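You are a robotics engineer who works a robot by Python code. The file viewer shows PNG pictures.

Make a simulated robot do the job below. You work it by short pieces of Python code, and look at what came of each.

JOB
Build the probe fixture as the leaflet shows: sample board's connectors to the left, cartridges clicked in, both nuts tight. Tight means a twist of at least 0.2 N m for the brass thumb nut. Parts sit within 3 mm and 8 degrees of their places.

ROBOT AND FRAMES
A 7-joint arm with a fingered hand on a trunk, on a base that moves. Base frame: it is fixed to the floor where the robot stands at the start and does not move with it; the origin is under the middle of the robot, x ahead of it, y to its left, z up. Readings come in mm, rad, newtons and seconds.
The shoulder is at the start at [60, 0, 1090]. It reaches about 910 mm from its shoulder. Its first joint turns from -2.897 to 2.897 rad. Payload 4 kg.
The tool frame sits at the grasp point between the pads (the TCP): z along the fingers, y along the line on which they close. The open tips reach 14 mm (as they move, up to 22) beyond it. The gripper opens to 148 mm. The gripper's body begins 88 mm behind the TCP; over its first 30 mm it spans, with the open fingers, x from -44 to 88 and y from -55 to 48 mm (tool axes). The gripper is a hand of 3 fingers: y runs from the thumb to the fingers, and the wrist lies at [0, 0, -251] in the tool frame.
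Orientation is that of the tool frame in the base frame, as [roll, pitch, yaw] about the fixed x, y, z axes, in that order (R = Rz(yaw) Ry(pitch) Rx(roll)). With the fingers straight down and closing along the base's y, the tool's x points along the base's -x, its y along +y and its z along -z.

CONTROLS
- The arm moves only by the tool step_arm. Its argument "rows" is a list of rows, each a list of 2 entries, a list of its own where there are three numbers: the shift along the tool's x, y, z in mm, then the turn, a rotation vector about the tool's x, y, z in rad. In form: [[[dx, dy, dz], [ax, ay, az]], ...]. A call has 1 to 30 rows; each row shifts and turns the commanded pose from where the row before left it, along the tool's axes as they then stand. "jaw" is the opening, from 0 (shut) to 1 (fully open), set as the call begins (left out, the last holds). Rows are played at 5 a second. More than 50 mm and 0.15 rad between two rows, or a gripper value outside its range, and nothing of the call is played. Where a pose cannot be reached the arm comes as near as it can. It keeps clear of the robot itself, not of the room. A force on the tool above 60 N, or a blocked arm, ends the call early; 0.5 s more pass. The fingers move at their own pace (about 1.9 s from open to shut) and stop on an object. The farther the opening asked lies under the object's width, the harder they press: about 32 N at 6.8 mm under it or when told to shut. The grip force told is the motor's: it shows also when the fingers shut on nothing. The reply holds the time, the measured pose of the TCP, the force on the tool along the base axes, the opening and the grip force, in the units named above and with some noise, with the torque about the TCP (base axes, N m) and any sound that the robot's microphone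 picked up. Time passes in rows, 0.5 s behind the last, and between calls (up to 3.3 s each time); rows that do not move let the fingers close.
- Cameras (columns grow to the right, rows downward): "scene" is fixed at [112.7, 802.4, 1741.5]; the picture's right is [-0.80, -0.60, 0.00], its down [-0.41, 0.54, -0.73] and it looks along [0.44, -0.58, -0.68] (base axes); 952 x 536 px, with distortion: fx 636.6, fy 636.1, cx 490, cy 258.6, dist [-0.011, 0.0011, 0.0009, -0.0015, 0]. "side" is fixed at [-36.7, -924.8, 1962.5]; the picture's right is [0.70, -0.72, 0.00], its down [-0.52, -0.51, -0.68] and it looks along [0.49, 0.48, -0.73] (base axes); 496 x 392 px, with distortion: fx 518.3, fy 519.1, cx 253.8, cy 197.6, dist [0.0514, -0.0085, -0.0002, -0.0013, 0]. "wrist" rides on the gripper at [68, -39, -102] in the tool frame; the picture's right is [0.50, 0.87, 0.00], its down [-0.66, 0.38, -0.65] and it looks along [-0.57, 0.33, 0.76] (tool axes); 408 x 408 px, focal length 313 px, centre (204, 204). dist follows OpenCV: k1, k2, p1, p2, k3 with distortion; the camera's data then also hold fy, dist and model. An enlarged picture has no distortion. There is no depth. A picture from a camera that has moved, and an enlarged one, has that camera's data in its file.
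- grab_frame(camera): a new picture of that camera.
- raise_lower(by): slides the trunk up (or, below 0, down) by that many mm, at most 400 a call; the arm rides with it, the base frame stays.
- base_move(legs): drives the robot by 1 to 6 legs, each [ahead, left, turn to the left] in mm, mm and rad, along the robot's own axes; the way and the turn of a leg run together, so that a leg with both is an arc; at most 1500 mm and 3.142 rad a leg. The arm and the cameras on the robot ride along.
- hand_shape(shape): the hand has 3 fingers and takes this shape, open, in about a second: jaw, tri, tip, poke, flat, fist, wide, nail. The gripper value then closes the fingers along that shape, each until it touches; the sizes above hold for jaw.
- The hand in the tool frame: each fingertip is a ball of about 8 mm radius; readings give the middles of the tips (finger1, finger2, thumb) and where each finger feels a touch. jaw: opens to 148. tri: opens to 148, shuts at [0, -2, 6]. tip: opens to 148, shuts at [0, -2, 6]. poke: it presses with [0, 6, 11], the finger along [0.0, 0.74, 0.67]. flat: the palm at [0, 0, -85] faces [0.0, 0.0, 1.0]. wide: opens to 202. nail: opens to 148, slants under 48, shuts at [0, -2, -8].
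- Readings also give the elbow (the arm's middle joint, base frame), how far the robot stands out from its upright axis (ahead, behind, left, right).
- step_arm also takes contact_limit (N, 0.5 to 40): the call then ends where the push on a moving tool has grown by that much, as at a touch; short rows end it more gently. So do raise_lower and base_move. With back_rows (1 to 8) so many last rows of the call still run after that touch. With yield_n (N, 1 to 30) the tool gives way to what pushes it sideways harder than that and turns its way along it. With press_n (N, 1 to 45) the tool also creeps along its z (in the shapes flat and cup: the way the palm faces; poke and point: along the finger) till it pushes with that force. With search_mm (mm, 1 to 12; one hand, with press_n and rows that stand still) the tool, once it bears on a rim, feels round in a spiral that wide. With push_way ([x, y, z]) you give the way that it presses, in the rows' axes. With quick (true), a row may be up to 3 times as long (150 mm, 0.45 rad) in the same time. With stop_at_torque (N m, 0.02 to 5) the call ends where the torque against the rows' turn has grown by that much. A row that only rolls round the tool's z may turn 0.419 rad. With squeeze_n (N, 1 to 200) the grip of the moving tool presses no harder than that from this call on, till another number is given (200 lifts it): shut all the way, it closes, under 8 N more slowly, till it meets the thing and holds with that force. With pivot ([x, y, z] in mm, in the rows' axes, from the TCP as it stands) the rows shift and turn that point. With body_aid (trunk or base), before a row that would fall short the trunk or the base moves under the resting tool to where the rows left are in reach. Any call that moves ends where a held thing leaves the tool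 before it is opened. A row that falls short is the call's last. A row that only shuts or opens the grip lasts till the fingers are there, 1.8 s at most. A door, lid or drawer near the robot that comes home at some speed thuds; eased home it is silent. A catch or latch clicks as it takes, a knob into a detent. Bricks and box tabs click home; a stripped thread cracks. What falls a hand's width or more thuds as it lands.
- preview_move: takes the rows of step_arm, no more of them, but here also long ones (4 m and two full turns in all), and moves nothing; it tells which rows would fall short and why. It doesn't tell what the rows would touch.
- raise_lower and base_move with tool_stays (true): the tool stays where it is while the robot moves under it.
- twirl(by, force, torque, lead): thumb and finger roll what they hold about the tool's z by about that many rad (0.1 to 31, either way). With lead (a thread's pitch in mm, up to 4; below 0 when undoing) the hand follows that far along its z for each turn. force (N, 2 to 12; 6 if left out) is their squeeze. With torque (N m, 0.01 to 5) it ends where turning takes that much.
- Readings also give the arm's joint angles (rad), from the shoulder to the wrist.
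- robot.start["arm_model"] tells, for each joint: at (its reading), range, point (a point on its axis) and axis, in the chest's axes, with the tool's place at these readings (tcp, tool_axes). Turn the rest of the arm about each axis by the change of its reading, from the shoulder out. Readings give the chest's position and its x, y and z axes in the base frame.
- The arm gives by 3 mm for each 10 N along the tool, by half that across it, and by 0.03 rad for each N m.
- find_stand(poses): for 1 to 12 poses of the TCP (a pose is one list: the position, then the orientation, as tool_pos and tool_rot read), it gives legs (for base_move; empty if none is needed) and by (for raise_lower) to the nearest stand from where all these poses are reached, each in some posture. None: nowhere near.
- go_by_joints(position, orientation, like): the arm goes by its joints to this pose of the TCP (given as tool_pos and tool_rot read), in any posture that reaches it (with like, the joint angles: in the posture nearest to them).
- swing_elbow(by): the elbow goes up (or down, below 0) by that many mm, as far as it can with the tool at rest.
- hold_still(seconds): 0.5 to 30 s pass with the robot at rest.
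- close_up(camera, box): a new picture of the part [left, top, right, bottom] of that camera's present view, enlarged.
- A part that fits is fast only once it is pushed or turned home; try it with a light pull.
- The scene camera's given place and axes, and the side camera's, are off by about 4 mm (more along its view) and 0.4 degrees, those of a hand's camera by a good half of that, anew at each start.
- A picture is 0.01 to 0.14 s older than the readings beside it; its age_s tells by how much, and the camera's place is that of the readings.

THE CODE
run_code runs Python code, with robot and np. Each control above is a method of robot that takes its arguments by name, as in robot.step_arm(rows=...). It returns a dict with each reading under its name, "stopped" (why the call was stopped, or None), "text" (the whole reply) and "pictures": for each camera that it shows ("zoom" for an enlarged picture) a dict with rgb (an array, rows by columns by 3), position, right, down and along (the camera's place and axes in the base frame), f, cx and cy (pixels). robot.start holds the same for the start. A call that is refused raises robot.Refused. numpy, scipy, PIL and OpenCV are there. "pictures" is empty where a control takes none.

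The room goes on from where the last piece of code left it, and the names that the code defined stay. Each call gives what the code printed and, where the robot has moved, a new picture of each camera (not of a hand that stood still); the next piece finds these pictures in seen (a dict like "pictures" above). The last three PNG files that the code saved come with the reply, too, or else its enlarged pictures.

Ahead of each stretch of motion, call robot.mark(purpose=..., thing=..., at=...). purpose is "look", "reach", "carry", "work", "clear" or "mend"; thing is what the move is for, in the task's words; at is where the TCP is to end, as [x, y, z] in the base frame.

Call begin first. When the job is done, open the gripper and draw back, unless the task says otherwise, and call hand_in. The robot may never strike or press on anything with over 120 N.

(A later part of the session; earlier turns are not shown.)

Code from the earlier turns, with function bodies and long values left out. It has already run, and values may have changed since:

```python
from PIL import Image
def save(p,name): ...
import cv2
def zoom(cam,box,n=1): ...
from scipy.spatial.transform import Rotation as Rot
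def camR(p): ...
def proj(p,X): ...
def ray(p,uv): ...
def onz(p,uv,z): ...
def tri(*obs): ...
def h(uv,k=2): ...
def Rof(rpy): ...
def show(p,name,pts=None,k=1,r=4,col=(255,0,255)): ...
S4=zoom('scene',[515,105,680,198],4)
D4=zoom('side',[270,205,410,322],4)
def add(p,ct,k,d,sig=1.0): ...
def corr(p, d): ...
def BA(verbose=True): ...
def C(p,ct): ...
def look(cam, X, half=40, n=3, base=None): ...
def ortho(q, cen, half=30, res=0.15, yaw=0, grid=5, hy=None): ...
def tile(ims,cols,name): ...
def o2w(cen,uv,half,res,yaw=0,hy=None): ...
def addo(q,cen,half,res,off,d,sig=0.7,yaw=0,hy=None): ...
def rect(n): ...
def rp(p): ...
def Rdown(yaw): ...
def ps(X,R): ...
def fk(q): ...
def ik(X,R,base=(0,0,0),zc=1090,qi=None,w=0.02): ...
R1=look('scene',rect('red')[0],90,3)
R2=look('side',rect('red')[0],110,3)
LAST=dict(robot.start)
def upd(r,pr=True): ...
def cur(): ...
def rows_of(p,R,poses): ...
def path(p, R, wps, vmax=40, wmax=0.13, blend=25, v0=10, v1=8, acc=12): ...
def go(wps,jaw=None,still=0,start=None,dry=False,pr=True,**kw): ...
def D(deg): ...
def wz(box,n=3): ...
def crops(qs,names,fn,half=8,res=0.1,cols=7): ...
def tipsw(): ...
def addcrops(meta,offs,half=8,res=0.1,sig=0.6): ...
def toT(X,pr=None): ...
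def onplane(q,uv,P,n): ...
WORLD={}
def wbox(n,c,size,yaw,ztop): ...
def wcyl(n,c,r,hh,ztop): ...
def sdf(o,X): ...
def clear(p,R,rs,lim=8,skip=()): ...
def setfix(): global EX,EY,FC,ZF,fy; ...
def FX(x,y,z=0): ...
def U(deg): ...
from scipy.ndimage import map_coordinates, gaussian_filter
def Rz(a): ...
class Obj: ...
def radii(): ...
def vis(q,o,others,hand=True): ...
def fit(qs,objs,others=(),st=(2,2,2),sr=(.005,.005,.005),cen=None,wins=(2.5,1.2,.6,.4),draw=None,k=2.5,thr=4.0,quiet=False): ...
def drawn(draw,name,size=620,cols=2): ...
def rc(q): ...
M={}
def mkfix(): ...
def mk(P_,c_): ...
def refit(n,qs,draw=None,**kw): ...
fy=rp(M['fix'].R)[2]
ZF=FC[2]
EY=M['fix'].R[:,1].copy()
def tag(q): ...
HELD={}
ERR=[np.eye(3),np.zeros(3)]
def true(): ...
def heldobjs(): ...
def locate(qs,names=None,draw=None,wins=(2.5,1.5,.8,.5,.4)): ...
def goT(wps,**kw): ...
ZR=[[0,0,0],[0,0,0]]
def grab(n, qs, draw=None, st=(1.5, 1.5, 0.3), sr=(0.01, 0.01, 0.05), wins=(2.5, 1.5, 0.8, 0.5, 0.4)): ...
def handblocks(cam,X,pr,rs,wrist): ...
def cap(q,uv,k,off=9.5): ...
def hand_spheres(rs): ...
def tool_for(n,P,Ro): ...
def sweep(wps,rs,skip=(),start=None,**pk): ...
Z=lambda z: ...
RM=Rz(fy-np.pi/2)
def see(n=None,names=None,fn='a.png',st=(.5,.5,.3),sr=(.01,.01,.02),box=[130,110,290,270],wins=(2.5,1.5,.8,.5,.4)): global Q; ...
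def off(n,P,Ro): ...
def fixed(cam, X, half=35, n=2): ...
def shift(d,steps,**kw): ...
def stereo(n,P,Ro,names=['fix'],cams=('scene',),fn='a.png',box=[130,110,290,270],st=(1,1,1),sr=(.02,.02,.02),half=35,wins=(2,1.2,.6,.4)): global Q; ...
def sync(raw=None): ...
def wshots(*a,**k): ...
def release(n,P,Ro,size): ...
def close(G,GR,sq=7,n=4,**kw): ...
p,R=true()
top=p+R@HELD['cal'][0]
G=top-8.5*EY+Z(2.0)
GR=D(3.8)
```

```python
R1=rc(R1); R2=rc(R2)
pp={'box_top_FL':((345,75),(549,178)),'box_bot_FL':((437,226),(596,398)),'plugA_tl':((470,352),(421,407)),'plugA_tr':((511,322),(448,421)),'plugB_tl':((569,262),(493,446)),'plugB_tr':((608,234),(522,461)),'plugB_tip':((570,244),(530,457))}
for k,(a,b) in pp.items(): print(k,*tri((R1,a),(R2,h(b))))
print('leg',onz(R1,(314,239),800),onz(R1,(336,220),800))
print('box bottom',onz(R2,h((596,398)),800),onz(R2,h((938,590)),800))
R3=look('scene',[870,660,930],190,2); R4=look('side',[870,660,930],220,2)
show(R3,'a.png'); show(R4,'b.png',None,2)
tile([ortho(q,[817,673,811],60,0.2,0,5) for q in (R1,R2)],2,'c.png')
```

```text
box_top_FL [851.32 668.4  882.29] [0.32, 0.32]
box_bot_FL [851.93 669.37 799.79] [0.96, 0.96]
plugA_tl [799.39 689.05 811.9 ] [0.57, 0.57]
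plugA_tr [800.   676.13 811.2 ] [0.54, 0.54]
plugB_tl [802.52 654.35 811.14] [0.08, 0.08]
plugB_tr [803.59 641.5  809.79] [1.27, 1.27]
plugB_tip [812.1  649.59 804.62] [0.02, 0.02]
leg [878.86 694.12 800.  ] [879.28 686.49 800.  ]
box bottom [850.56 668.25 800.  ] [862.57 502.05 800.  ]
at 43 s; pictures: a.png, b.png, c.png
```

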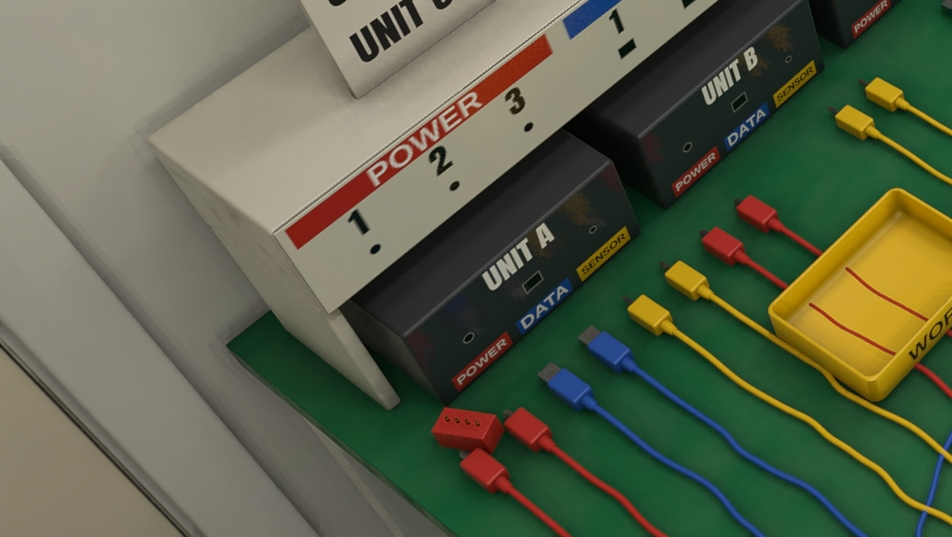

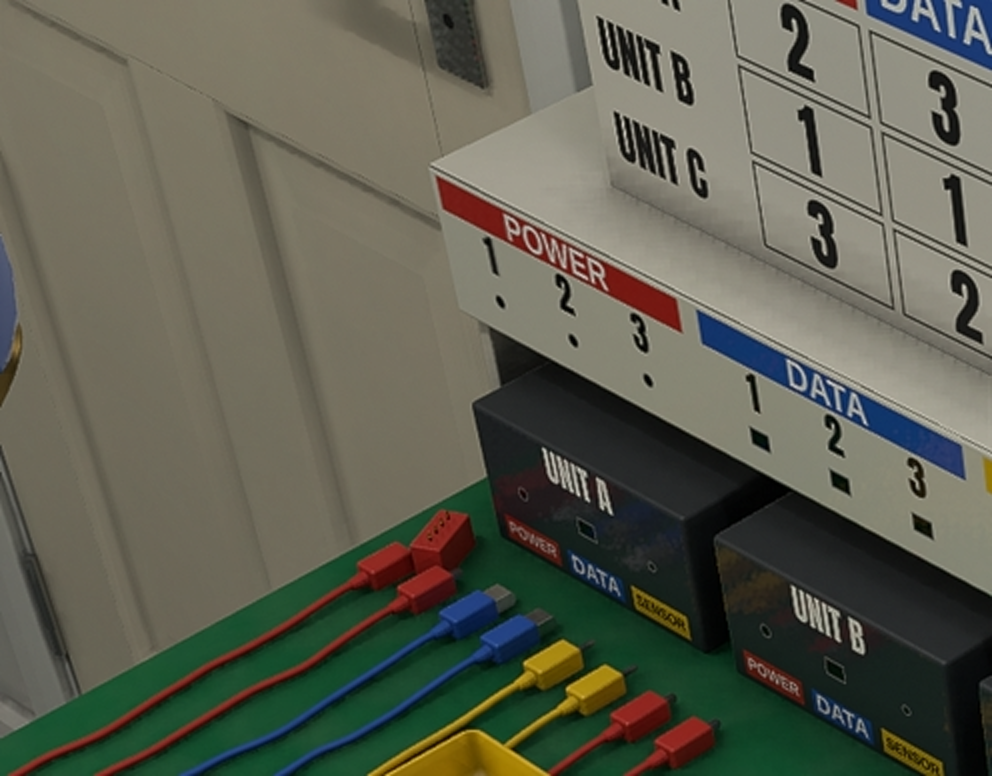

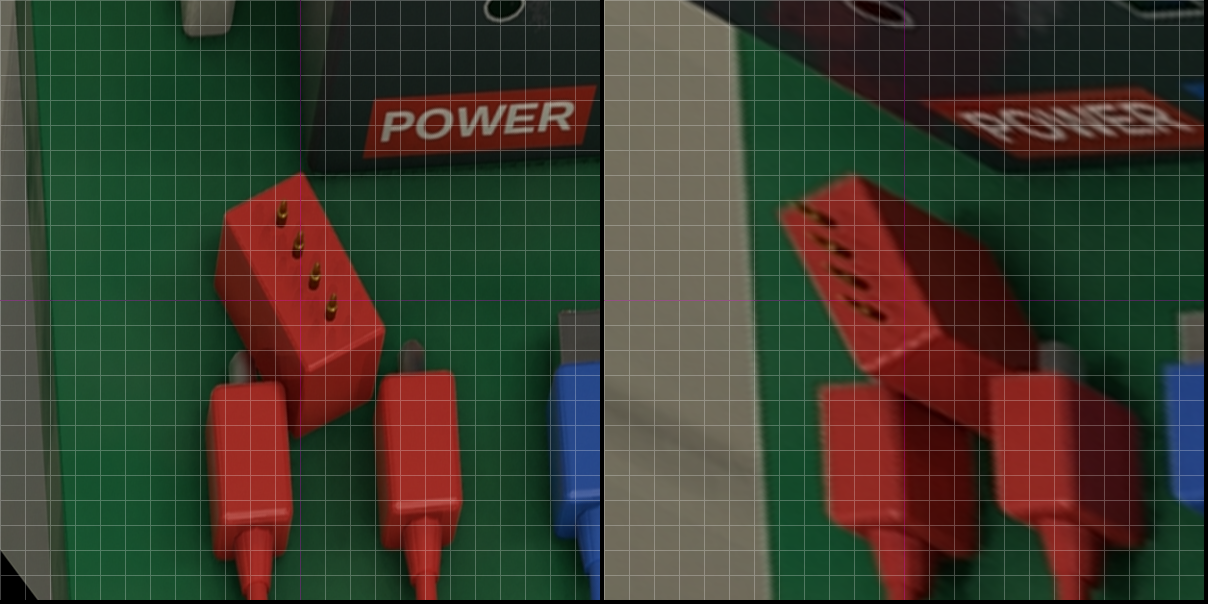

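```python
S4c=mk(S4,'scene'); D4c=mk(D4,'side')
print('motor board corner',tri((S4c,(603,133)),(D4c,h((699,515)))),tri((S4c,(657,111)),(D4c,h((717,560)))))
print('rack',tri((R3,(274,233)),(R4,h((430,166)))),tri((R3,(329,313)),(R4,h((462,312)))))
print('holder',tri((S4c,(380,318)),(D4c,h((274,201)))),tri((S4c,(621,158)),(D4c,h((577,473)))),tri((S4c,(446,342)),(D4c,h((224,247)))))
def boxc(n,corner,sx,sy,hh,ztop,yaw=None):
    yaw=fy if yaw is None else yaw; c=np.array([corner[0],corner[1],0])+Rz(yaw)@[sx/2,sy/2,0]; wbox(n,c,[abs(sx),abs(sy),hh],yaw,ztop)
boxc('unitA',(851.3,669),130,-167,82,882.3); boxc('rackleg',(879,694),130,-8,110,910); boxc('rack',(879,694),130,-600,90,992)
boxc('plugA',(799.5,691),-26,-15.5,11.5,811.5); boxc('plugB',(802.5,656.5),-26,-15.5,11.5,811.5); boxc('tipA',(799.8,685.5),9,-5,5,808.2); boxc('tipB',(802.8,651.5),9,-5,5,808.2)
boxc('motor',(731,-590),-200,-260,25,825)
def Rx(a): return Rot.from_euler('x',a).as_matrix()
def pinch(top,th,t,dz=3.2,lat=0,rc_=28.0):
    R=Rz(np.radians(th))@Rx(-np.radians(t))@D(0); P=np.array(top)-Z(dz)+lat*U(th+90)
    return P-R@[0,rc_/2,5.5],R
release('cal',FX(-64,-30,22.6),RM,[32,14,22]); fyd=np.degrees(fy)
SL={'yel':34.5,'blu':11.5,'red':-11.5,'grn':-34.5}; TH={'yel':-5.5,'blu':109.47,'red':28.8,'grn':17.15}
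for n,y in SL.items(): wbox('in_'+n,FX(0,y),[35.6,17.6,18],fy,ZF+18.3); wbox('pins_'+n,FX(0,y),[23,2,5],fy,ZF+23.3)
for t in (24,30,35):
    for n,y in SL.items():
        print(t,n,'pick',clear(*pinch(M[n].p,TH[n],t,lat=3 if n=='red' else 0),32.5,6,skip=[n]),'| place',clear(*pinch(FX(0,y,18.3),fyd,t),[28,28,25],6,skip=['in_'+n,'pins_'+n]),clear(*pinch(FX(0,y,18.3),fyd,t),32.5,3,skip=['in_'+n,'pins_'+n,'frame']))
for n in SL: del WORLD['in_'+n],WORLD['pins_'+n]
```

```text
motor board corner (array([ 734.36, -608.73,  811.33]), [0.12, 0.12]) (array([ 717.13, -628.2 ,  819.55]), [0.38, 0.38])
rack (array([ 869.59,  692.47, 1001.98]), [0.14, 0.14]) (array([870.21, 692.4 , 919.04]), [0.54, 0.54])
holder (array([ 728.28, -392.16,  828.39]), [0.17, 0.17]) (array([ 705.32, -567.51,  829.16]), [0.05, 0.05]) (array([ 695.43, -393.04,  828.51]), [0.73, 0.73])
24 yel pick {'table': (5.8, 'f1'), 'motor': (0.8, 'th')} | place {'frame': (1.1, 'f1'), 'in_blu': (5.2, 'th'), 'pins_blu': (5.9, 'th'), 'in_red': (4.8, 'th'), 'pins_red': (4.1, 'th')} {}
24 blu pick {'table': (5.7, 'f1')} | place {'frame': (1.1, 'f1'), 'in_yel': (5.9, 'f2'), 'in_red': (5.2, 'th'), 'pins_red': (5.9, 'th'), 'in_grn': (4.8, 'th'), 'pins_grn': (4.1, 'th')} {}
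24 red pick {'table': (5.7, 'f1'), 'plugA': (2.5, 'f1'), 'plugB': (0.2, 'f1')} | place {'frame': (1.1, 'f1'), 'in_blu': (5.9, 'f2'), 'in_grn': (5.2, 'th'), 'pins_grn': (5.9, 'th')} {}
24 grn pick {'table': (5.4, 'f1')} | place {'frame': (1.1, 'f1'), 'postR': (-4.5, 'th'), 'in_red': (5.9, 'f2')} {'postR': (-6.5, 'th')}
30 yel pick {'table': (5.6, 'f1'), 'motor': (5.1, 'th')} | place {'frame': (1.1, 'f1')} {}
30 blu pick {'table': (5.5, 'f1')} | place {'frame': (1.1, 'f1'), 'in_yel': (5.7, 'f2')} {}
30 red pick {'table': (5.5, 'f1'), 'plugA': (1.8, 'f1'), 'plugB': (0.0, 'f1')} | place {'frame': (1.1, 'f1'), 'in_blu': (5.7, 'f2')} {}
30 grn pick {'table': (5.2, 'f1')} | place {'frame': (1.1, 'f1'), 'postR': (2.7, 'th'), 'in_red': (5.7, 'f2')} {'postR': (-1.8, 'th')}
35 yel pick {'table': (5.4, 'f1')} | place {'frame': (1.1, 'f1')} {}
35 blu pick {'table': (5.3, 'f1')} | place {'frame': (1.1, 'f1'), 'postL': (2.2, 'palm'), 'in_yel': (5.4, 'f2')} {'postL': (2.2, 'palm')}
35 red pick {'table': (5.3, 'f1'), 'plugA': (1.0, 'f1'), 'plugB': (-0.1, 'f1')} | place {'frame': (1.1, 'f1'), 'in_blu': (5.4, 'f2')} {}
35 grn pick {'table': (5.0, 'f1')} | place {'frame': (1.1, 'f1'), 'in_red': (5.4, 'f2')} {'postR': (0.4, 'th')}
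at 43 s; pictures: none, as the robot has not moved
```

```python
boxc('rack',(870,693),140,-600,83,1002); boxc('motor',(734.4,-608.7),-200,-260,21,821); boxc('holder',(728.3,-392.3),-33,-177,28.8,828.8)
p,R=true()
robot.mark(purpose='clear',thing='white CAL module',at=[555,-292,880])
r=shift([0.1,-0.4,5.0],2)
r=shift([0,0,0.5],1,still=2,jaw=0.33)
p=p+Z(1)
G,GR=pinch(M['yel'].p,TH['yel'],28)
wps=[(p+Z(30),R),(np.array([560,-420,885.]),Rx(-.2)@D(0)),(G+Z(45),GR),(G,GR)]
print(sweep(wps,32.5,start=(p,R)))
robot.mark(purpose='reach',thing='yellow cartridge',at=[float(v) for v in G])
go(wps,start=(p,R),v0=6,v1=3,acc=8,still=1,blend=22)
see(); p,R=true(); print('true-target',p-G,np.degrees(Rot.from_matrix(R@GR.T).as_rotvec()),'part in tool',toT(M['yel'].p-Z(3.2),(p,R)))
```

```text
t 43.3 stop None pos [553.8, -291.5, 852.9] rot [-3.142, 0.0, -3.079] F [1.2, -2.0, 1.2] T [-0.02, -0.02, 0.0] w 11.5 g 23.8
    {'fingertips': [[11.0, 4.1, 5.0], [-11.7, 4.9, 4.8], [-0.6, -11.7, 5.4]], 'touch': [[5.3, 5.1, 4.6], [-8.7, 5.4, 5.3], [0.6, -7.1, 4.6]], 'joint angles': [-2.445, -0.66, -2.019, 2.459, -1.089, 0.674, -0.328], "joints allow a turn about the tool's z of": [3.665, -2.793]}
t 45.1 stop None pos [554.6, -291.3, 852.7] rot [-3.141, 0.002, -3.078] F [0.6, -0.3, 0.4] T [-0.02, 0.01, -0.04] w 49.1 g 0.0
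    {'mean force': [-0.01, 0.0, 0.51], 'fingertips': [[28.1, 16.1, 6.3], [-27.9, 16.4, 6.0], [0.7, -32.0, 6.2]], 'joint angles': [-2.445, -0.66, -2.019, 2.461, -1.089, 0.674, -0.328], "joints allow a turn about the tool's z of": [3.665, -2.793]}
{'postR': (8.7, 'f2'), 'yel': (1.9, 'f2'), 'table': (5.6, 'f1')}
t 48.2 stop None pos [572.8, -573.4, 828.4] rot [-2.647, -0.012, 3.041] F [0.5, 0.7, 0.6] T [0.02, -0.01, 0.01] w 49.1 g 0.0
    {'fingertips': [[28.1, 16.1, 6.3], [-27.9, 16.4, 6.0], [0.7, -32.0, 6.2]], 'joint angles': [-2.096, -0.824, -2.243, 2.342, -1.581, 1.086, -0.396], "joints allow a turn about the tool's z of": [3.316, -2.618]}
 (pose moved since reply by [ 2.05 -0.72 -0.13] )
 fit dt [-0.85 -1.55  2.83] dr(deg) [0.02 0.5  0.06] sd [0.12 0.05 0.25] [0.2  0.12 0.06] [(45, 45), (17, 19), (28, 28), (80, 80)]
 true [ 575.72 -572.57  825.45] tilt(deg) [ -2.81 -28.02] yaw -5.7
true-target [-0.42 -1.17 -0.85] [-0.17  0.12 -0.26] part in tool [-0.27 14.68  4.14]
at 48 s; pictures: scene, wrist, side, a.png
```

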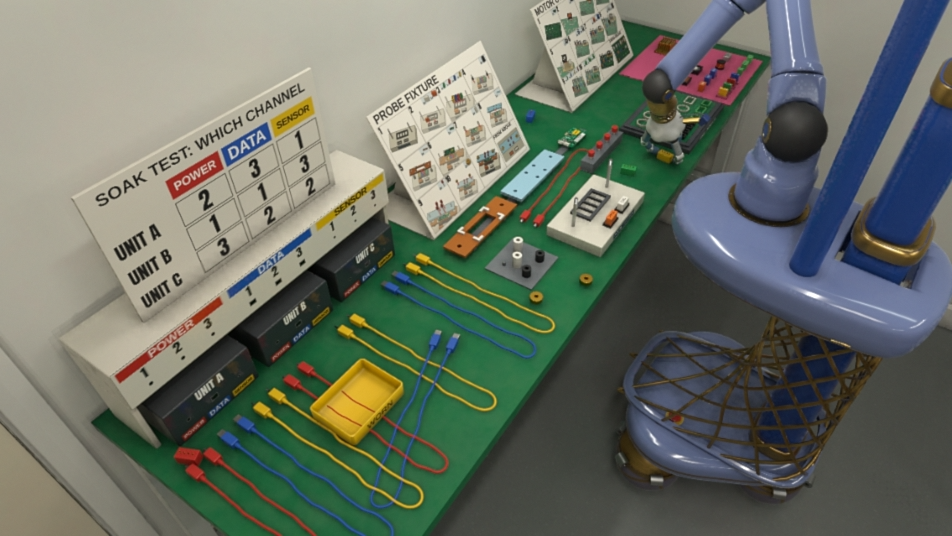

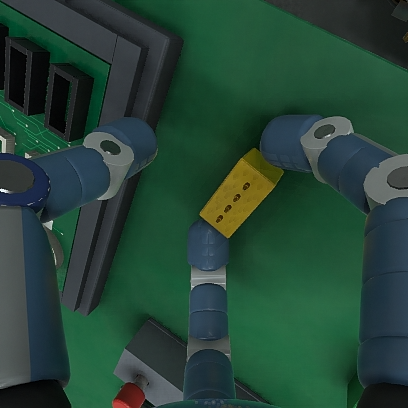

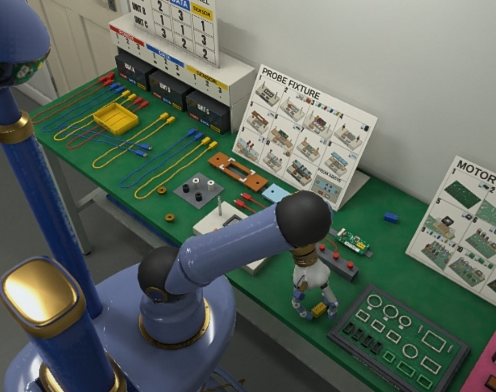

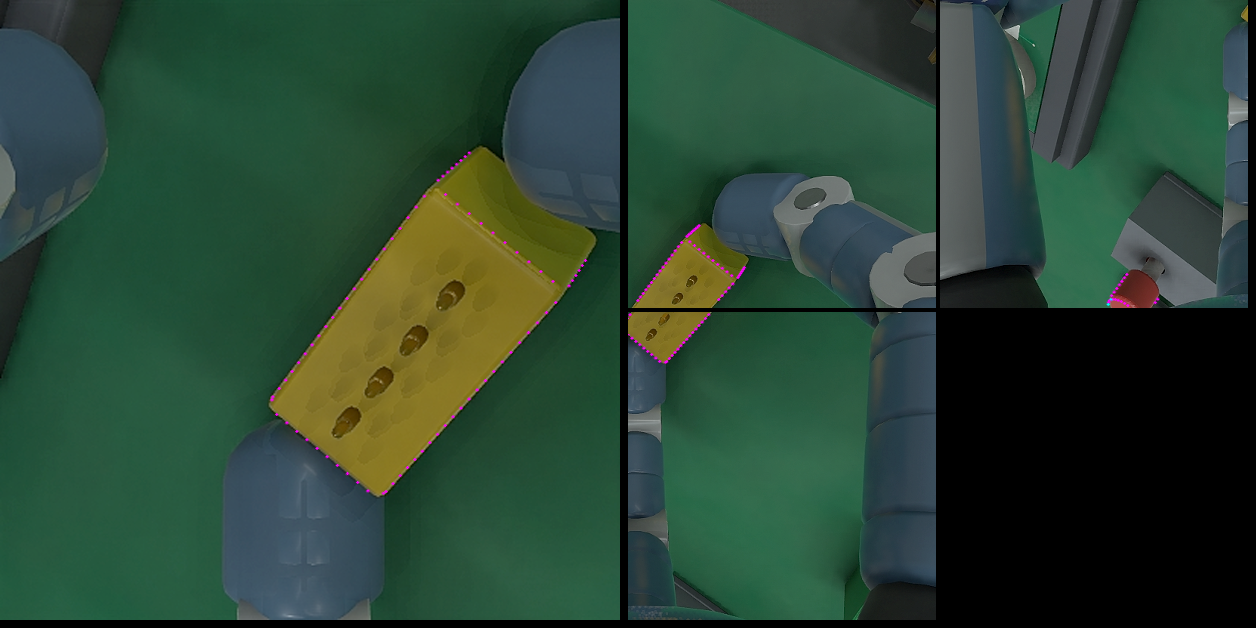

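```python
for n in SL: M[n]=Obj(M[n].p,M[n].R).box([0,0,-9],[36,18,18],bev=.8,which='nobottom')
p,R=true()
r=upd(robot.step_arm(rows=rows_of(p,R,[(p+[0.2,0.7,1.2],GR)])+[ZR]*4,jaw=0.25,squeeze_n=24))
BOXP=[160,110,320,270]
see(None,box=BOXP,names=['yel','p4'])
p,R=true(); HELD['yel']=(toT(M['yel'].p,(p,R)),R.T@M['yel'].R); print(HELD['yel'][0],np.degrees(rp(HELD['yel'][1])))
```

```text
t 49.7 stop None pos [574.7, -571.7, 829.7] rot [-2.647, -0.01, 3.043] F [0.2, -0.6, 1.6] T [-0.01, 0.02, 0.04] w 35.9 g 0.1
    {'mean force': [0.08, -0.11, -0.45], 'fingertips': [[26.5, 14.5, 7.0], [-24.5, 16.3, 7.3], [0.2, -25.9, 6.2]], 'touch': [[19.2, 15.1, 7.9], [-16.8, 15.6, 6.6], None], 'joint angles': [-2.096, -0.82, -2.239, 2.344, -1.576, 1.086, -0.396], "joints allow a turn about the tool's z of": [3.316, -2.618]}
 (pose moved since reply by [-0.27  0.82  1.01] )
 fit dt [-3.37 -0.09  3.31] dr(deg) [0.07 0.51 0.12] sd [0.14 0.06 0.31] [0.21 0.13 0.06] [(42, 42), (28, 32), (18, 21), (70, 71)]
 true [ 577.82 -570.8   827.43] tilt(deg) [ -2.75 -28.15] yaw -5.83
[ 1.67 12.37  3.96] [151.69  -0.14  -0.28]
at 50 s; pictures: scene, wrist, side, a.png
```

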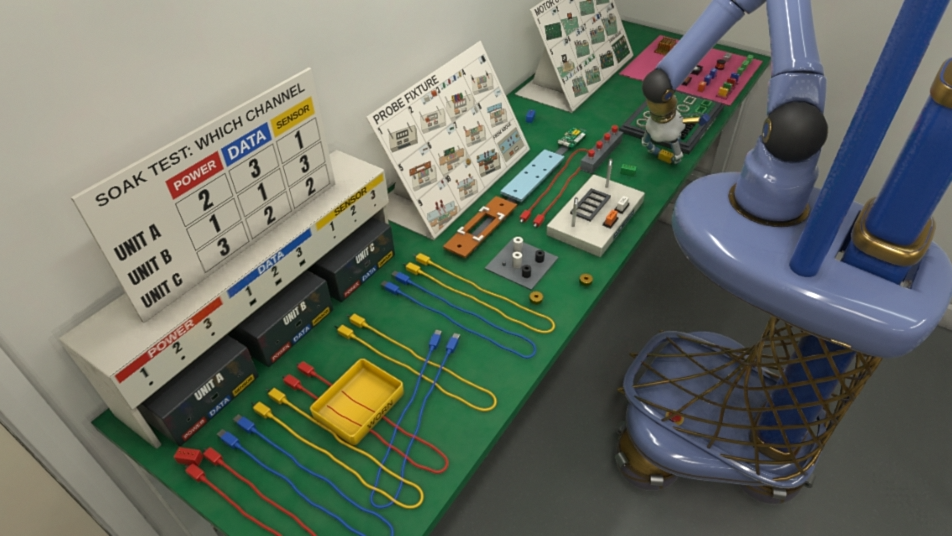

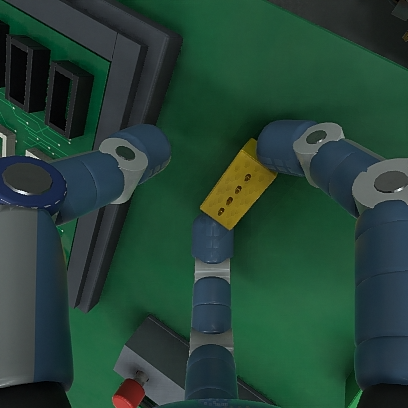

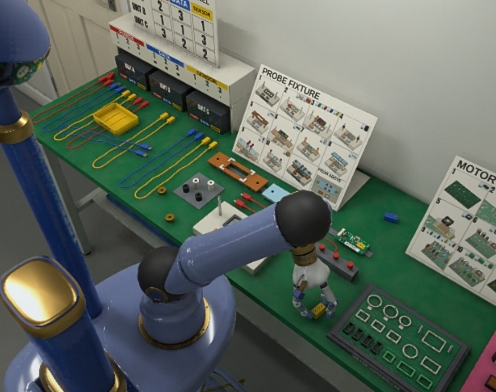

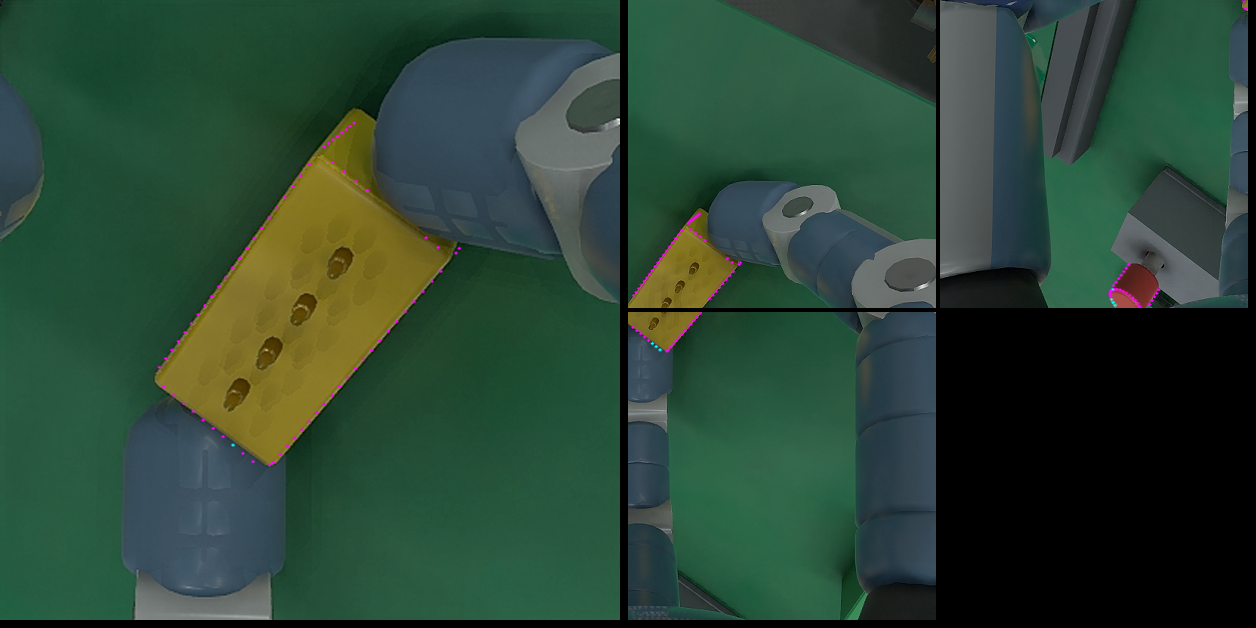

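```python
r=upd(robot.step_arm(rows=[ZR]*3,jaw=0.14))
dr={}; Q=wshots([BOXP]); locate(Q,['p4'],wins=(.1,)) if False else None
qs=[fixed(c,M['yel'].p,25) for c in('scene','side')]
tile([cv2.resize(Q[0]['rgb'],(537,537)),qs[0]['rgb'][:,200:750],cv2.resize(qs[1]['rgb'],(686,537))[:,70:620]],3,'/tmp/t.png'); Image.open('/tmp/t.png').resize((1260,410)).save('a.png')
```

```text
t 51.4 stop None pos [574.7, -571.6, 829.5] rot [-2.647, -0.012, 3.043] F [0.2, 0.0, -0.8] T [0.01, -0.01, 0.01] w 30.0 g 23.9
    {'mean force': [-0.04, 0.04, -0.11], 'fingertips': [[22.6, 7.6, 4.3], [-21.8, 4.6, 3.4], [-0.4, -9.3, 0.3]], 'touch': [[17.4, 7.1, 4.2], [-18.1, 6.5, 4.6], [-0.6, -5.0, 4.0]], 'joint angles': [-2.096, -0.82, -2.239, 2.344, -1.576, 1.086, -0.396], "joints allow a turn about the tool's z of": [3.316, -2.618]}
 (pose moved since reply by [-0.18  0.86  0.89] )
at 51 s; pictures: scene, wrist, side, t.png, a.png
```

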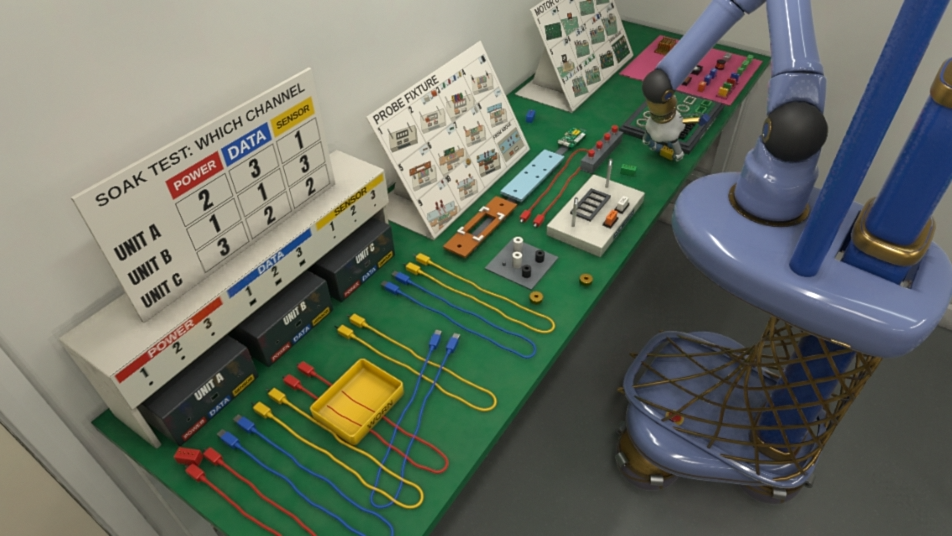

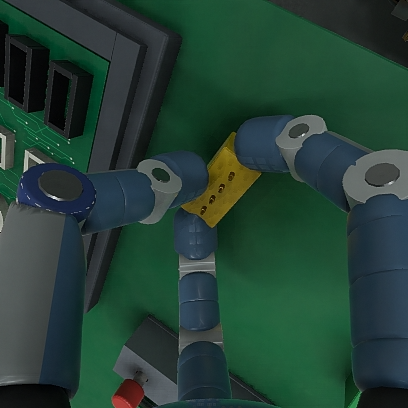

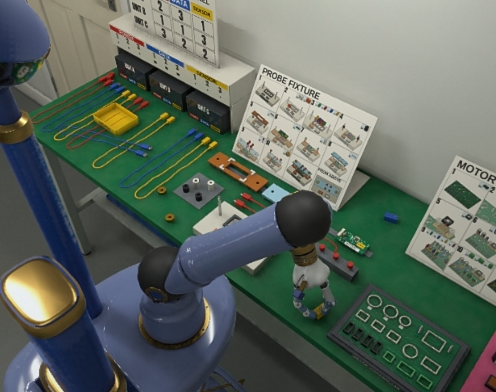

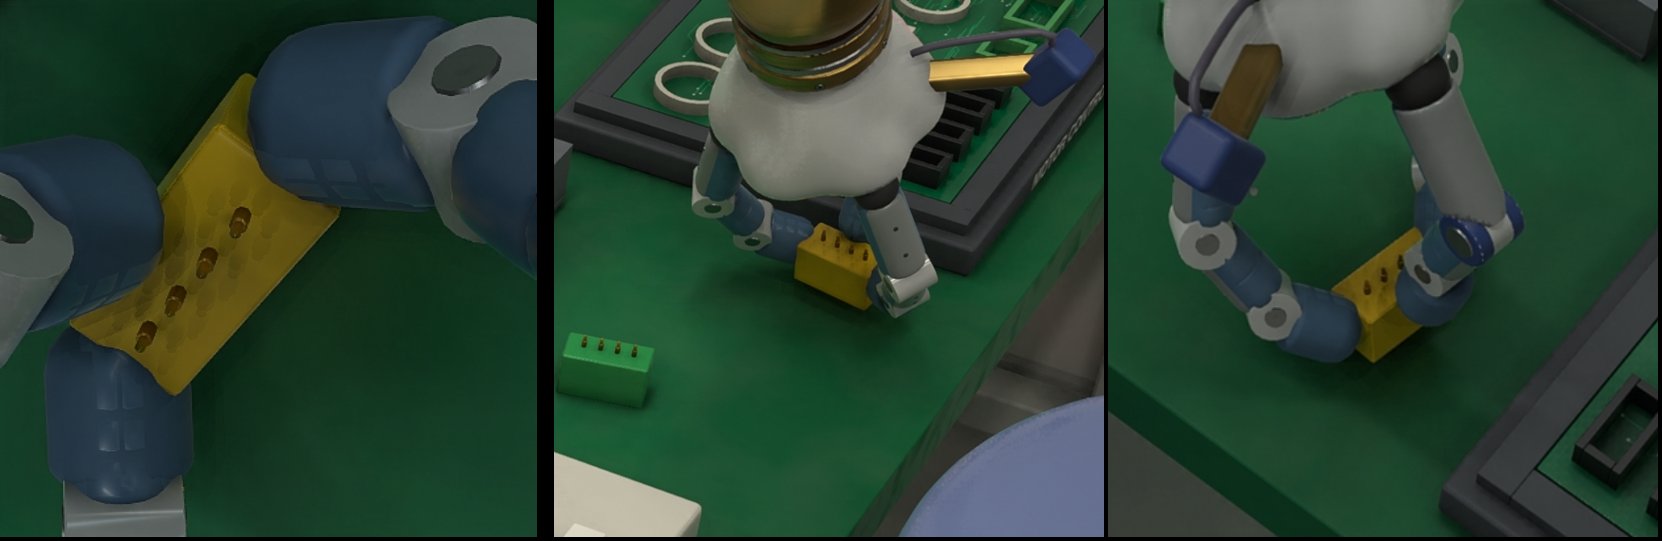

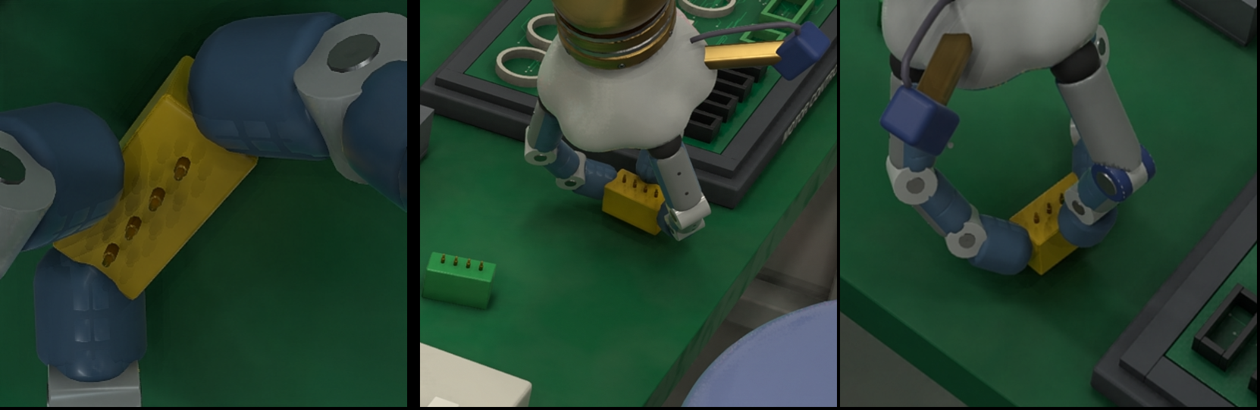

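```python
def tipsT(): return np.array(LAST['fingertips'],float)
def hand_spheres_at(T):
    rs=np.hypot(T[:,0],T[:,1]); s=_hs(rs).copy()
    for k in range(3):
        i=np.where(s[:,4]==k)[0]; d=T[k]-s[i[-1],:3]; w=np.clip((s[i,2]+87)/92.6,0,1); s[i,:3]+=w[:,None]*d
    return s
_hs=hand_spheres
def hand_spheres(rs):
    rs=np.array(rs,float); return hand_spheres_at(rs) if rs.ndim==2 else _hs(rs)
def radii(): return tipsT()
print(true())
t0=np.array([0,4.5,0.5]); best=None
for ax in (145,152,160):
    HELD['yel']=(t0.copy(),Rof(np.radians([ax,0,0])))
    Q=wshots([[140,100,300,260]]); qs=[fixed(c,true()[0]+true()[1]@t0,25) for c in('scene','side')]; dr={}
    grab('yel',Q+qs,dr,st=(3,3,3),sr=(.15,.08,.08),wins=(3,3,2,1.2,.6,.4)); drawn(dr,f'a{ax}.png',420,3)
```

```text
(array([ 577.91, -570.67,  827.11]), array([[-0.99,  0.09, -0.05],
       [ 0.1 ,  0.88, -0.47],
       [-0.  , -0.47, -0.88]]))
 fit dt [-1.68 -0.49 -0.85] dr(deg) [-5.58  2.02 -1.63] sd [0.14 0.04 0.15] [0.5  0.48 0.18] [(49, 55), (35, 56), (35, 45)]
 held yel [1.61 4.33 1.57] [150.76   2.03   0.89] world [ 576.62 -567.46  823.68] [ -0.95  -1.37 172.43]
 fit dt [-2.15 -0.63  0.26] dr(deg) [-7.23  4.17  0.56] sd [0.12 0.06 0.16] [0.93 0.46 0.22] [(46, 55), (26, 54), (42, 45)]
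 held yel [2.08 3.64 0.68] [159.56   2.92  -1.87] world [ 576.14 -567.59  824.78] [  7.9   -3.45 174.44]
 fit dt [-3.71  0.11  1.57] dr(deg) [-6.62  0.97 -1.62] sd [0.14 0.05 0.12] [0.65 0.52 0.19] [(46, 52), (43, 52), (34, 43)]
 held yel [ 3.71  3.55 -0.74] [166.68   0.99   1.39] world [ 574.57 -566.84  826.08] [ 14.96  -0.21 172.49]
at 51 s; pictures: a145.png, a152.png, a160.png
```

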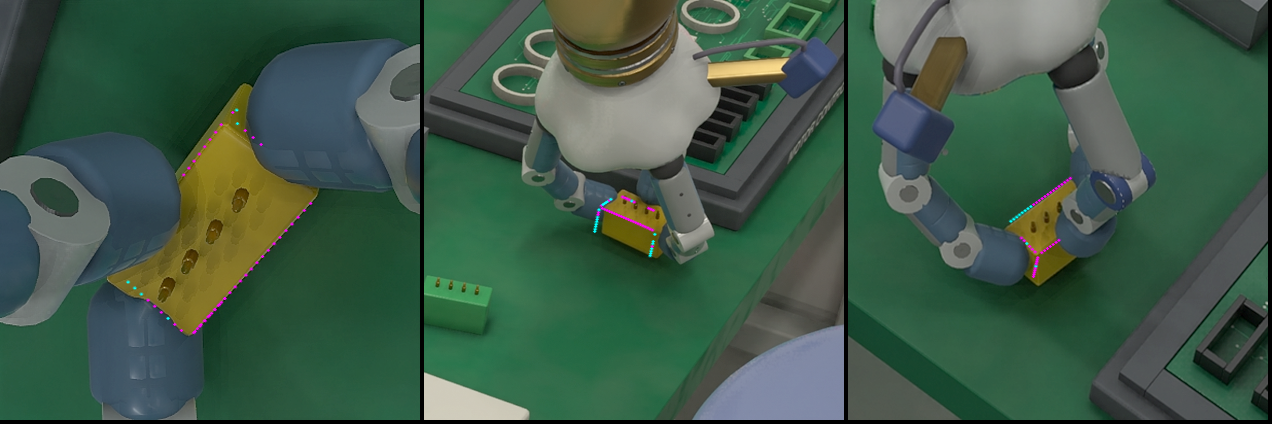

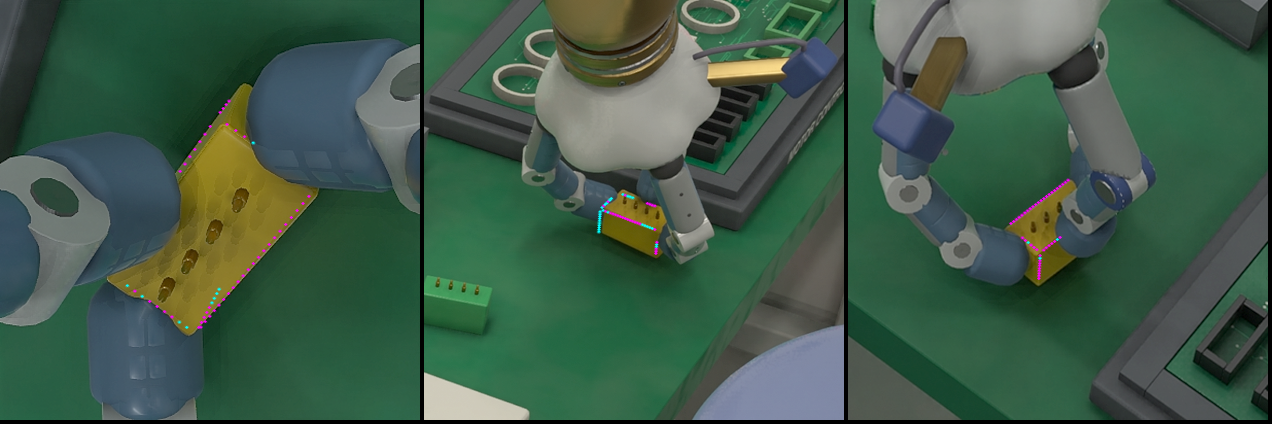

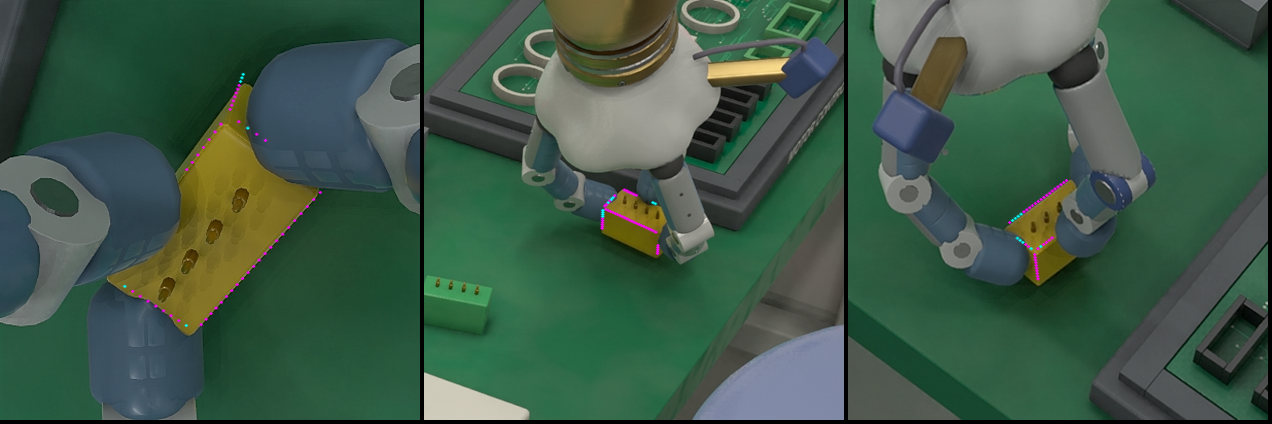

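```python
for n in SL: M[n]=Obj(M[n].p,M[n].R).box([0,0,-9],[36,18,18],bev=.8)
def track(n,guess,cams=('scene','side'),st=(3,3,3),sr=(.1,.08,.08),wins=(4,3,2,1.2,.6,.4),dr=None,half=25,hand=True):
    o=M[n].moved(*guess); qs=[]
    for c in cams:
        q=look(c,o.p-Z(5),half,3)
        if hand: q['pr']=true(); q['rs']=radii()
        qs.append(q)
    Rd,t=fit(qs,[o],[b for k,b in M.items() if k!=n and k not in HELD],st=st,sr=sr,wins=wins,draw=dr)
    o=o.moved(Rd@o.p+t,Rd@o.R); print(' track',n,o.p,np.degrees(rp(o.R))); return o
ERR[0]=np.eye(3); ERR[1]=np.array([0.8,0.3,-1.5])
dr={}; HELD.pop('yel'); M['yel']=track('yel',([574.5,-567.5,825],Rof(np.radians([3,0,173]))),dr=dr)
Q=wshots([[140,100,300,260],[0,204,204,408]]); locate(Q,['yel','p4'],draw=dr,wins=(3,2,1.2,.6,.4)); drawn(dr,'a.png',420,3)
p,R=true(); HELD['yel']=(toT(M['yel'].p,(p,R)),R.T@M['yel'].R); print(HELD['yel'][0],np.degrees(rp(HELD['yel'][1])))
print('tips in part frame',(p+tipsT()@R.T-M['yel'].p)@M['yel'].R)
```

```text
fit dt [-0.74  0.03 -0.13] dr(deg) [-6.27  0.1   0.35] sd [0.14 0.1  0.1 ] [0.56 0.52 0.46] [(71, 78), (55, 60)]
 track yel [ 573.76 -567.47  824.87] [  9.24   0.64 173.38]
 fit dt [-0.52 -0.95  1.09] dr(deg) [-0.    0.09  0.38] sd [0.37 0.14 0.56] [0.18 0.19 0.07] [(44, 62), (28, 33)]
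 true [ 575.05 -569.8   829.3 ] tilt(deg) [ -3.24 -28.04] yaw -5.84
[1.49 4.02 2.88] [160.97  -0.68   0.99]
tips in part frame [[ 21.18  -2.66  -2.16]
 [-23.27  -0.67  -1.08]
 [ -2.15  11.73   6.74]]
at 51 s; pictures: a.png
```

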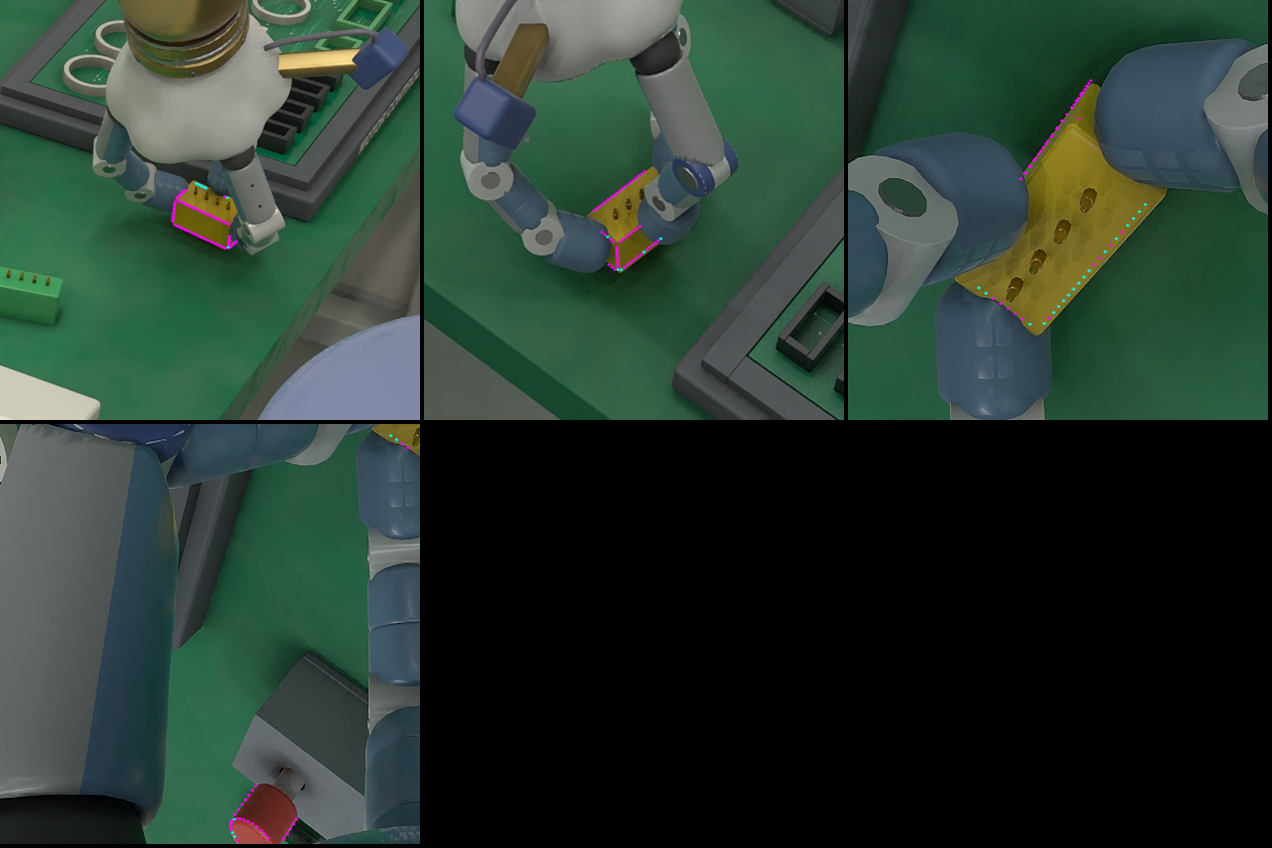

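```python
def coarse(qs,objs,others,rng=3.0,step=.5,prior=3.0):
    allo=list(objs)+[o for o in others if all(o is not b for b in objs)]
    g=np.arange(-rng,rng+1e-6,step); T3=np.stack(np.meshgrid(g,g,g,indexing='ij'),-1).reshape(-1,3); sc=np.zeros(len(T3)); N=0
    for q in qs:
        XT=[vis(q,o,allo) for o in objs]; X=np.vstack([a for a,b in XT]); T=np.vstack([b for a,b in XT])
        if not len(X): continue
        if len(X)>150: i=np.linspace(0,len(X)-1,150).astype(int); X,T=X[i],T[i]
        uv=proj(q,X); t=proj(q,X+.2*T)-uv; t/=np.linalg.norm(t,axis=1)[:,None]+1e-9; n=np.stack([-t[:,1],t[:,0]],1)
        ppm=np.median(q['f']/((X-q['position'])@q['along'])); s=max(.8,.25*ppm)
        im=np.sqrt(np.asarray(q['rgb'],float))*16
        gx=gaussian_filter(im,(s,s,0),order=(0,1,0))*s; gy=gaussian_filter(im,(s,s,0),order=(1,0,0))*s
        J=np.stack([proj(q,X+e)-uv for e in np.eye(3)],0); P=uv[None]+np.einsum('ak,knj->anj',T3,J)
        H,W=im.shape[:2]; iu=np.clip(P[...,0].astype(int),0,W-1); iv=np.clip(P[...,1].astype(int),0,H-1)
        gn=np.linalg.norm(gx[iv,iu]*n[None,:,0,None]+gy[iv,iu]*n[None,:,1,None],axis=2); gt=np.linalg.norm(gx[iv,iu]*t[None,:,0,None]+gy[iv,iu]*t[None,:,1,None],axis=2)
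        sc+=np.sqrt(np.clip(gn-gt,0,20)).sum(1); N+=len(X)
    sc=sc/max(N,1)-.03*(T3**2).sum(1)/prior**2
    return T3[sc.argmax()],sc.max()
_fit=fit
def fit(qs,objs,others=(),st=(2,2,2),sr=(.005,.005,.005),cen=None,wins=(1,.6,.4),draw=None,rng=None,**kw):
    rng=rng if rng is not None else min(4,2.5*max(st)); d,s=coarse(qs,objs,others,rng,rng/7,max(st)); 
    ids={id(o) for o in objs}; ob=[o.moved(o.p+d,o.R) for o in objs]; oth=[o for o in others if id(o) not in ids]
    if len(objs)>1 or cen is not None: oth=[o.moved(o.p+d,o.R) for o in oth]
    print(' coarse',d,round(s,2),end='')
    Rd,t=_fit(qs,ob,oth,st=st,sr=sr,cen=None if cen is None else np.array(cen)+d,wins=tuple(w for w in wins if w<=1.5),draw=draw,**kw)
    return Rd,t+Rd@d
dr={}; HELD.pop('yel'); M['yel']=track('yel',(M['yel'].p,M['yel'].R),dr=dr)
Q=wshots([[140,100,300,260],[0,204,204,408]]); locate(Q,['yel','p4'],draw=dr,wins=(1,.6,.4)); drawn(dr,'a.png',420,3)
p,R=true(); HELD['yel']=(toT(M['yel'].p,(p,R)),R.T@M['yel'].R); print(HELD['yel'][0],np.degrees(rp(HELD['yel'][1])))
print('tips in part frame',(p+tipsT()@R.T-M['yel'].p)@M['yel'].R)
```

```text
coarse [-0. -0. -0.] 3.37 fit dt [0.   0.07 0.09] dr(deg) [-0.17 -0.19  0.46] sd [0.15 0.11 0.1 ] [0.62 0.57 0.51] [(67, 72), (46, 63)]
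 track yel [ 573.76 -567.4   824.96] [  9.39   0.85 173.85]
 coarse [-0.   -0.    0.54] 3.47 fit dt [-0.15 -0.01  0.02] dr(deg) [0.14 0.02 0.06] sd [0.27 0.08 0.39] [0.18 0.14 0.06] [(58, 62), (30, 32)]
 true [ 574.67 -570.73  829.83] tilt(deg) [ -3.16 -28.2 ] yaw -5.5
[1.2  5.16 2.76] [160.98  -0.98   0.98]
tips in part frame [[ 21.47  -1.58  -1.78]
 [-22.99   0.49  -0.92]
 [ -1.88  12.85   7.  ]]
at 51 s; pictures: a.png
```

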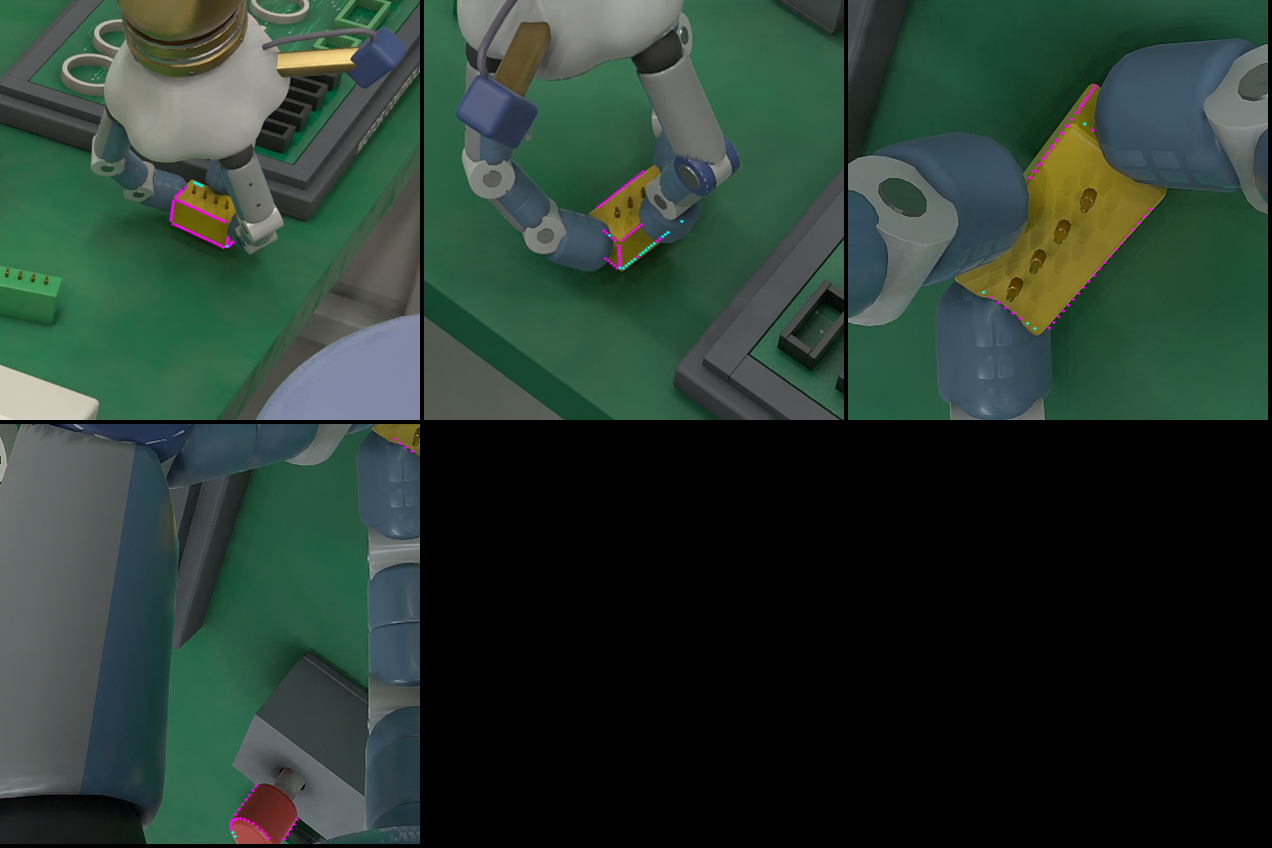

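```python
RC=Rz(fy+np.pi); del WORLD['yel']
p,R=true(); pt,Rt=tool_for('yel',FX(0,34.5,18+12),RC)
wps=[(p+Z(55),R),(np.array([565,-400,915.]),Rt),(np.array([590,-265,912.]),Rt),(pt+Z(28),Rt),(pt,Rt)]
print(pt,sweep(wps,tipsT()))
robot.mark(purpose='carry',thing='yellow cartridge',at=[float(v) for v in pt-Z(12)])
goT(wps,v0=6,v1=3,acc=9,still=1)
BOXP=[140,100,300,260]
stereo('yel',FX(0,34.5,18),RC,names=['fix','prog','cal'],cams=('scene','side'),half=25,box=BOXP,st=(1.5,1.5,1.5),sr=(.04,.03,.03)); print('true-target',true()[0]-pt)
```

```text
[ 616.26 -217.53  863.45] {'postR': (6.9, 'f2')}
t 54.9 stop None pos [613.7, -216.2, 864.5] rot [-2.813, -0.023, -3.066] F [-0.2, -0.2, -0.1] T [-0.01, -0.01, -0.04] w 28.9 g 23.9
    {'fingertips': [[22.6, 7.6, 4.3], [-22.3, 5.6, 4.0], [-0.1, -8.3, 0.1]], 'touch': [[18.5, 6.9, 3.7], [-17.7, 5.9, 3.9], [0.0, -4.4, 2.4]], 'joint angles': [-2.866, -1.037, -1.93, 2.019, -1.197, 1.382, -0.106], "joints allow a turn about the tool's z of": [2.967, -2.967]}
 (pose moved since reply by [ 1.45 -0.76  1.13] )
 coarse [-0.54 -0.54  0.54] 3.12 fit dt [0.07 0.1  0.06] dr(deg) [ 0.07 -0.09  0.07] sd [0.04 0.04 0.06] [0.06 0.07 0.02] [(377, 384), (198, 203), (113, 114), (175, 188)]
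 true [ 615.61 -216.53  865.04] tilt(deg) [  0.07 -18.89] yaw 4.83
 coarse [-0. -0. -0.] 2.4 fit dt [0.11 0.3  0.35] dr(deg) [-0.6   0.65  0.31] sd [0.16 0.05 0.11] [0.26 0.55 0.21] [(59, 61), (60, 67), (0, 68)]
 held yel [1.07 5.32 2.34] [161.54  -0.43   0.47] world [ 614.13 -212.35  861.14] [   0.39   -0.85 -175.96]
 part minus target (fixture axes) [-0.47  1.34 13.95] rot [-0.39  0.85  0.46]
true-target [-0.64  1.    1.59]
at 55 s; pictures: scene, wrist, side, a.png
```

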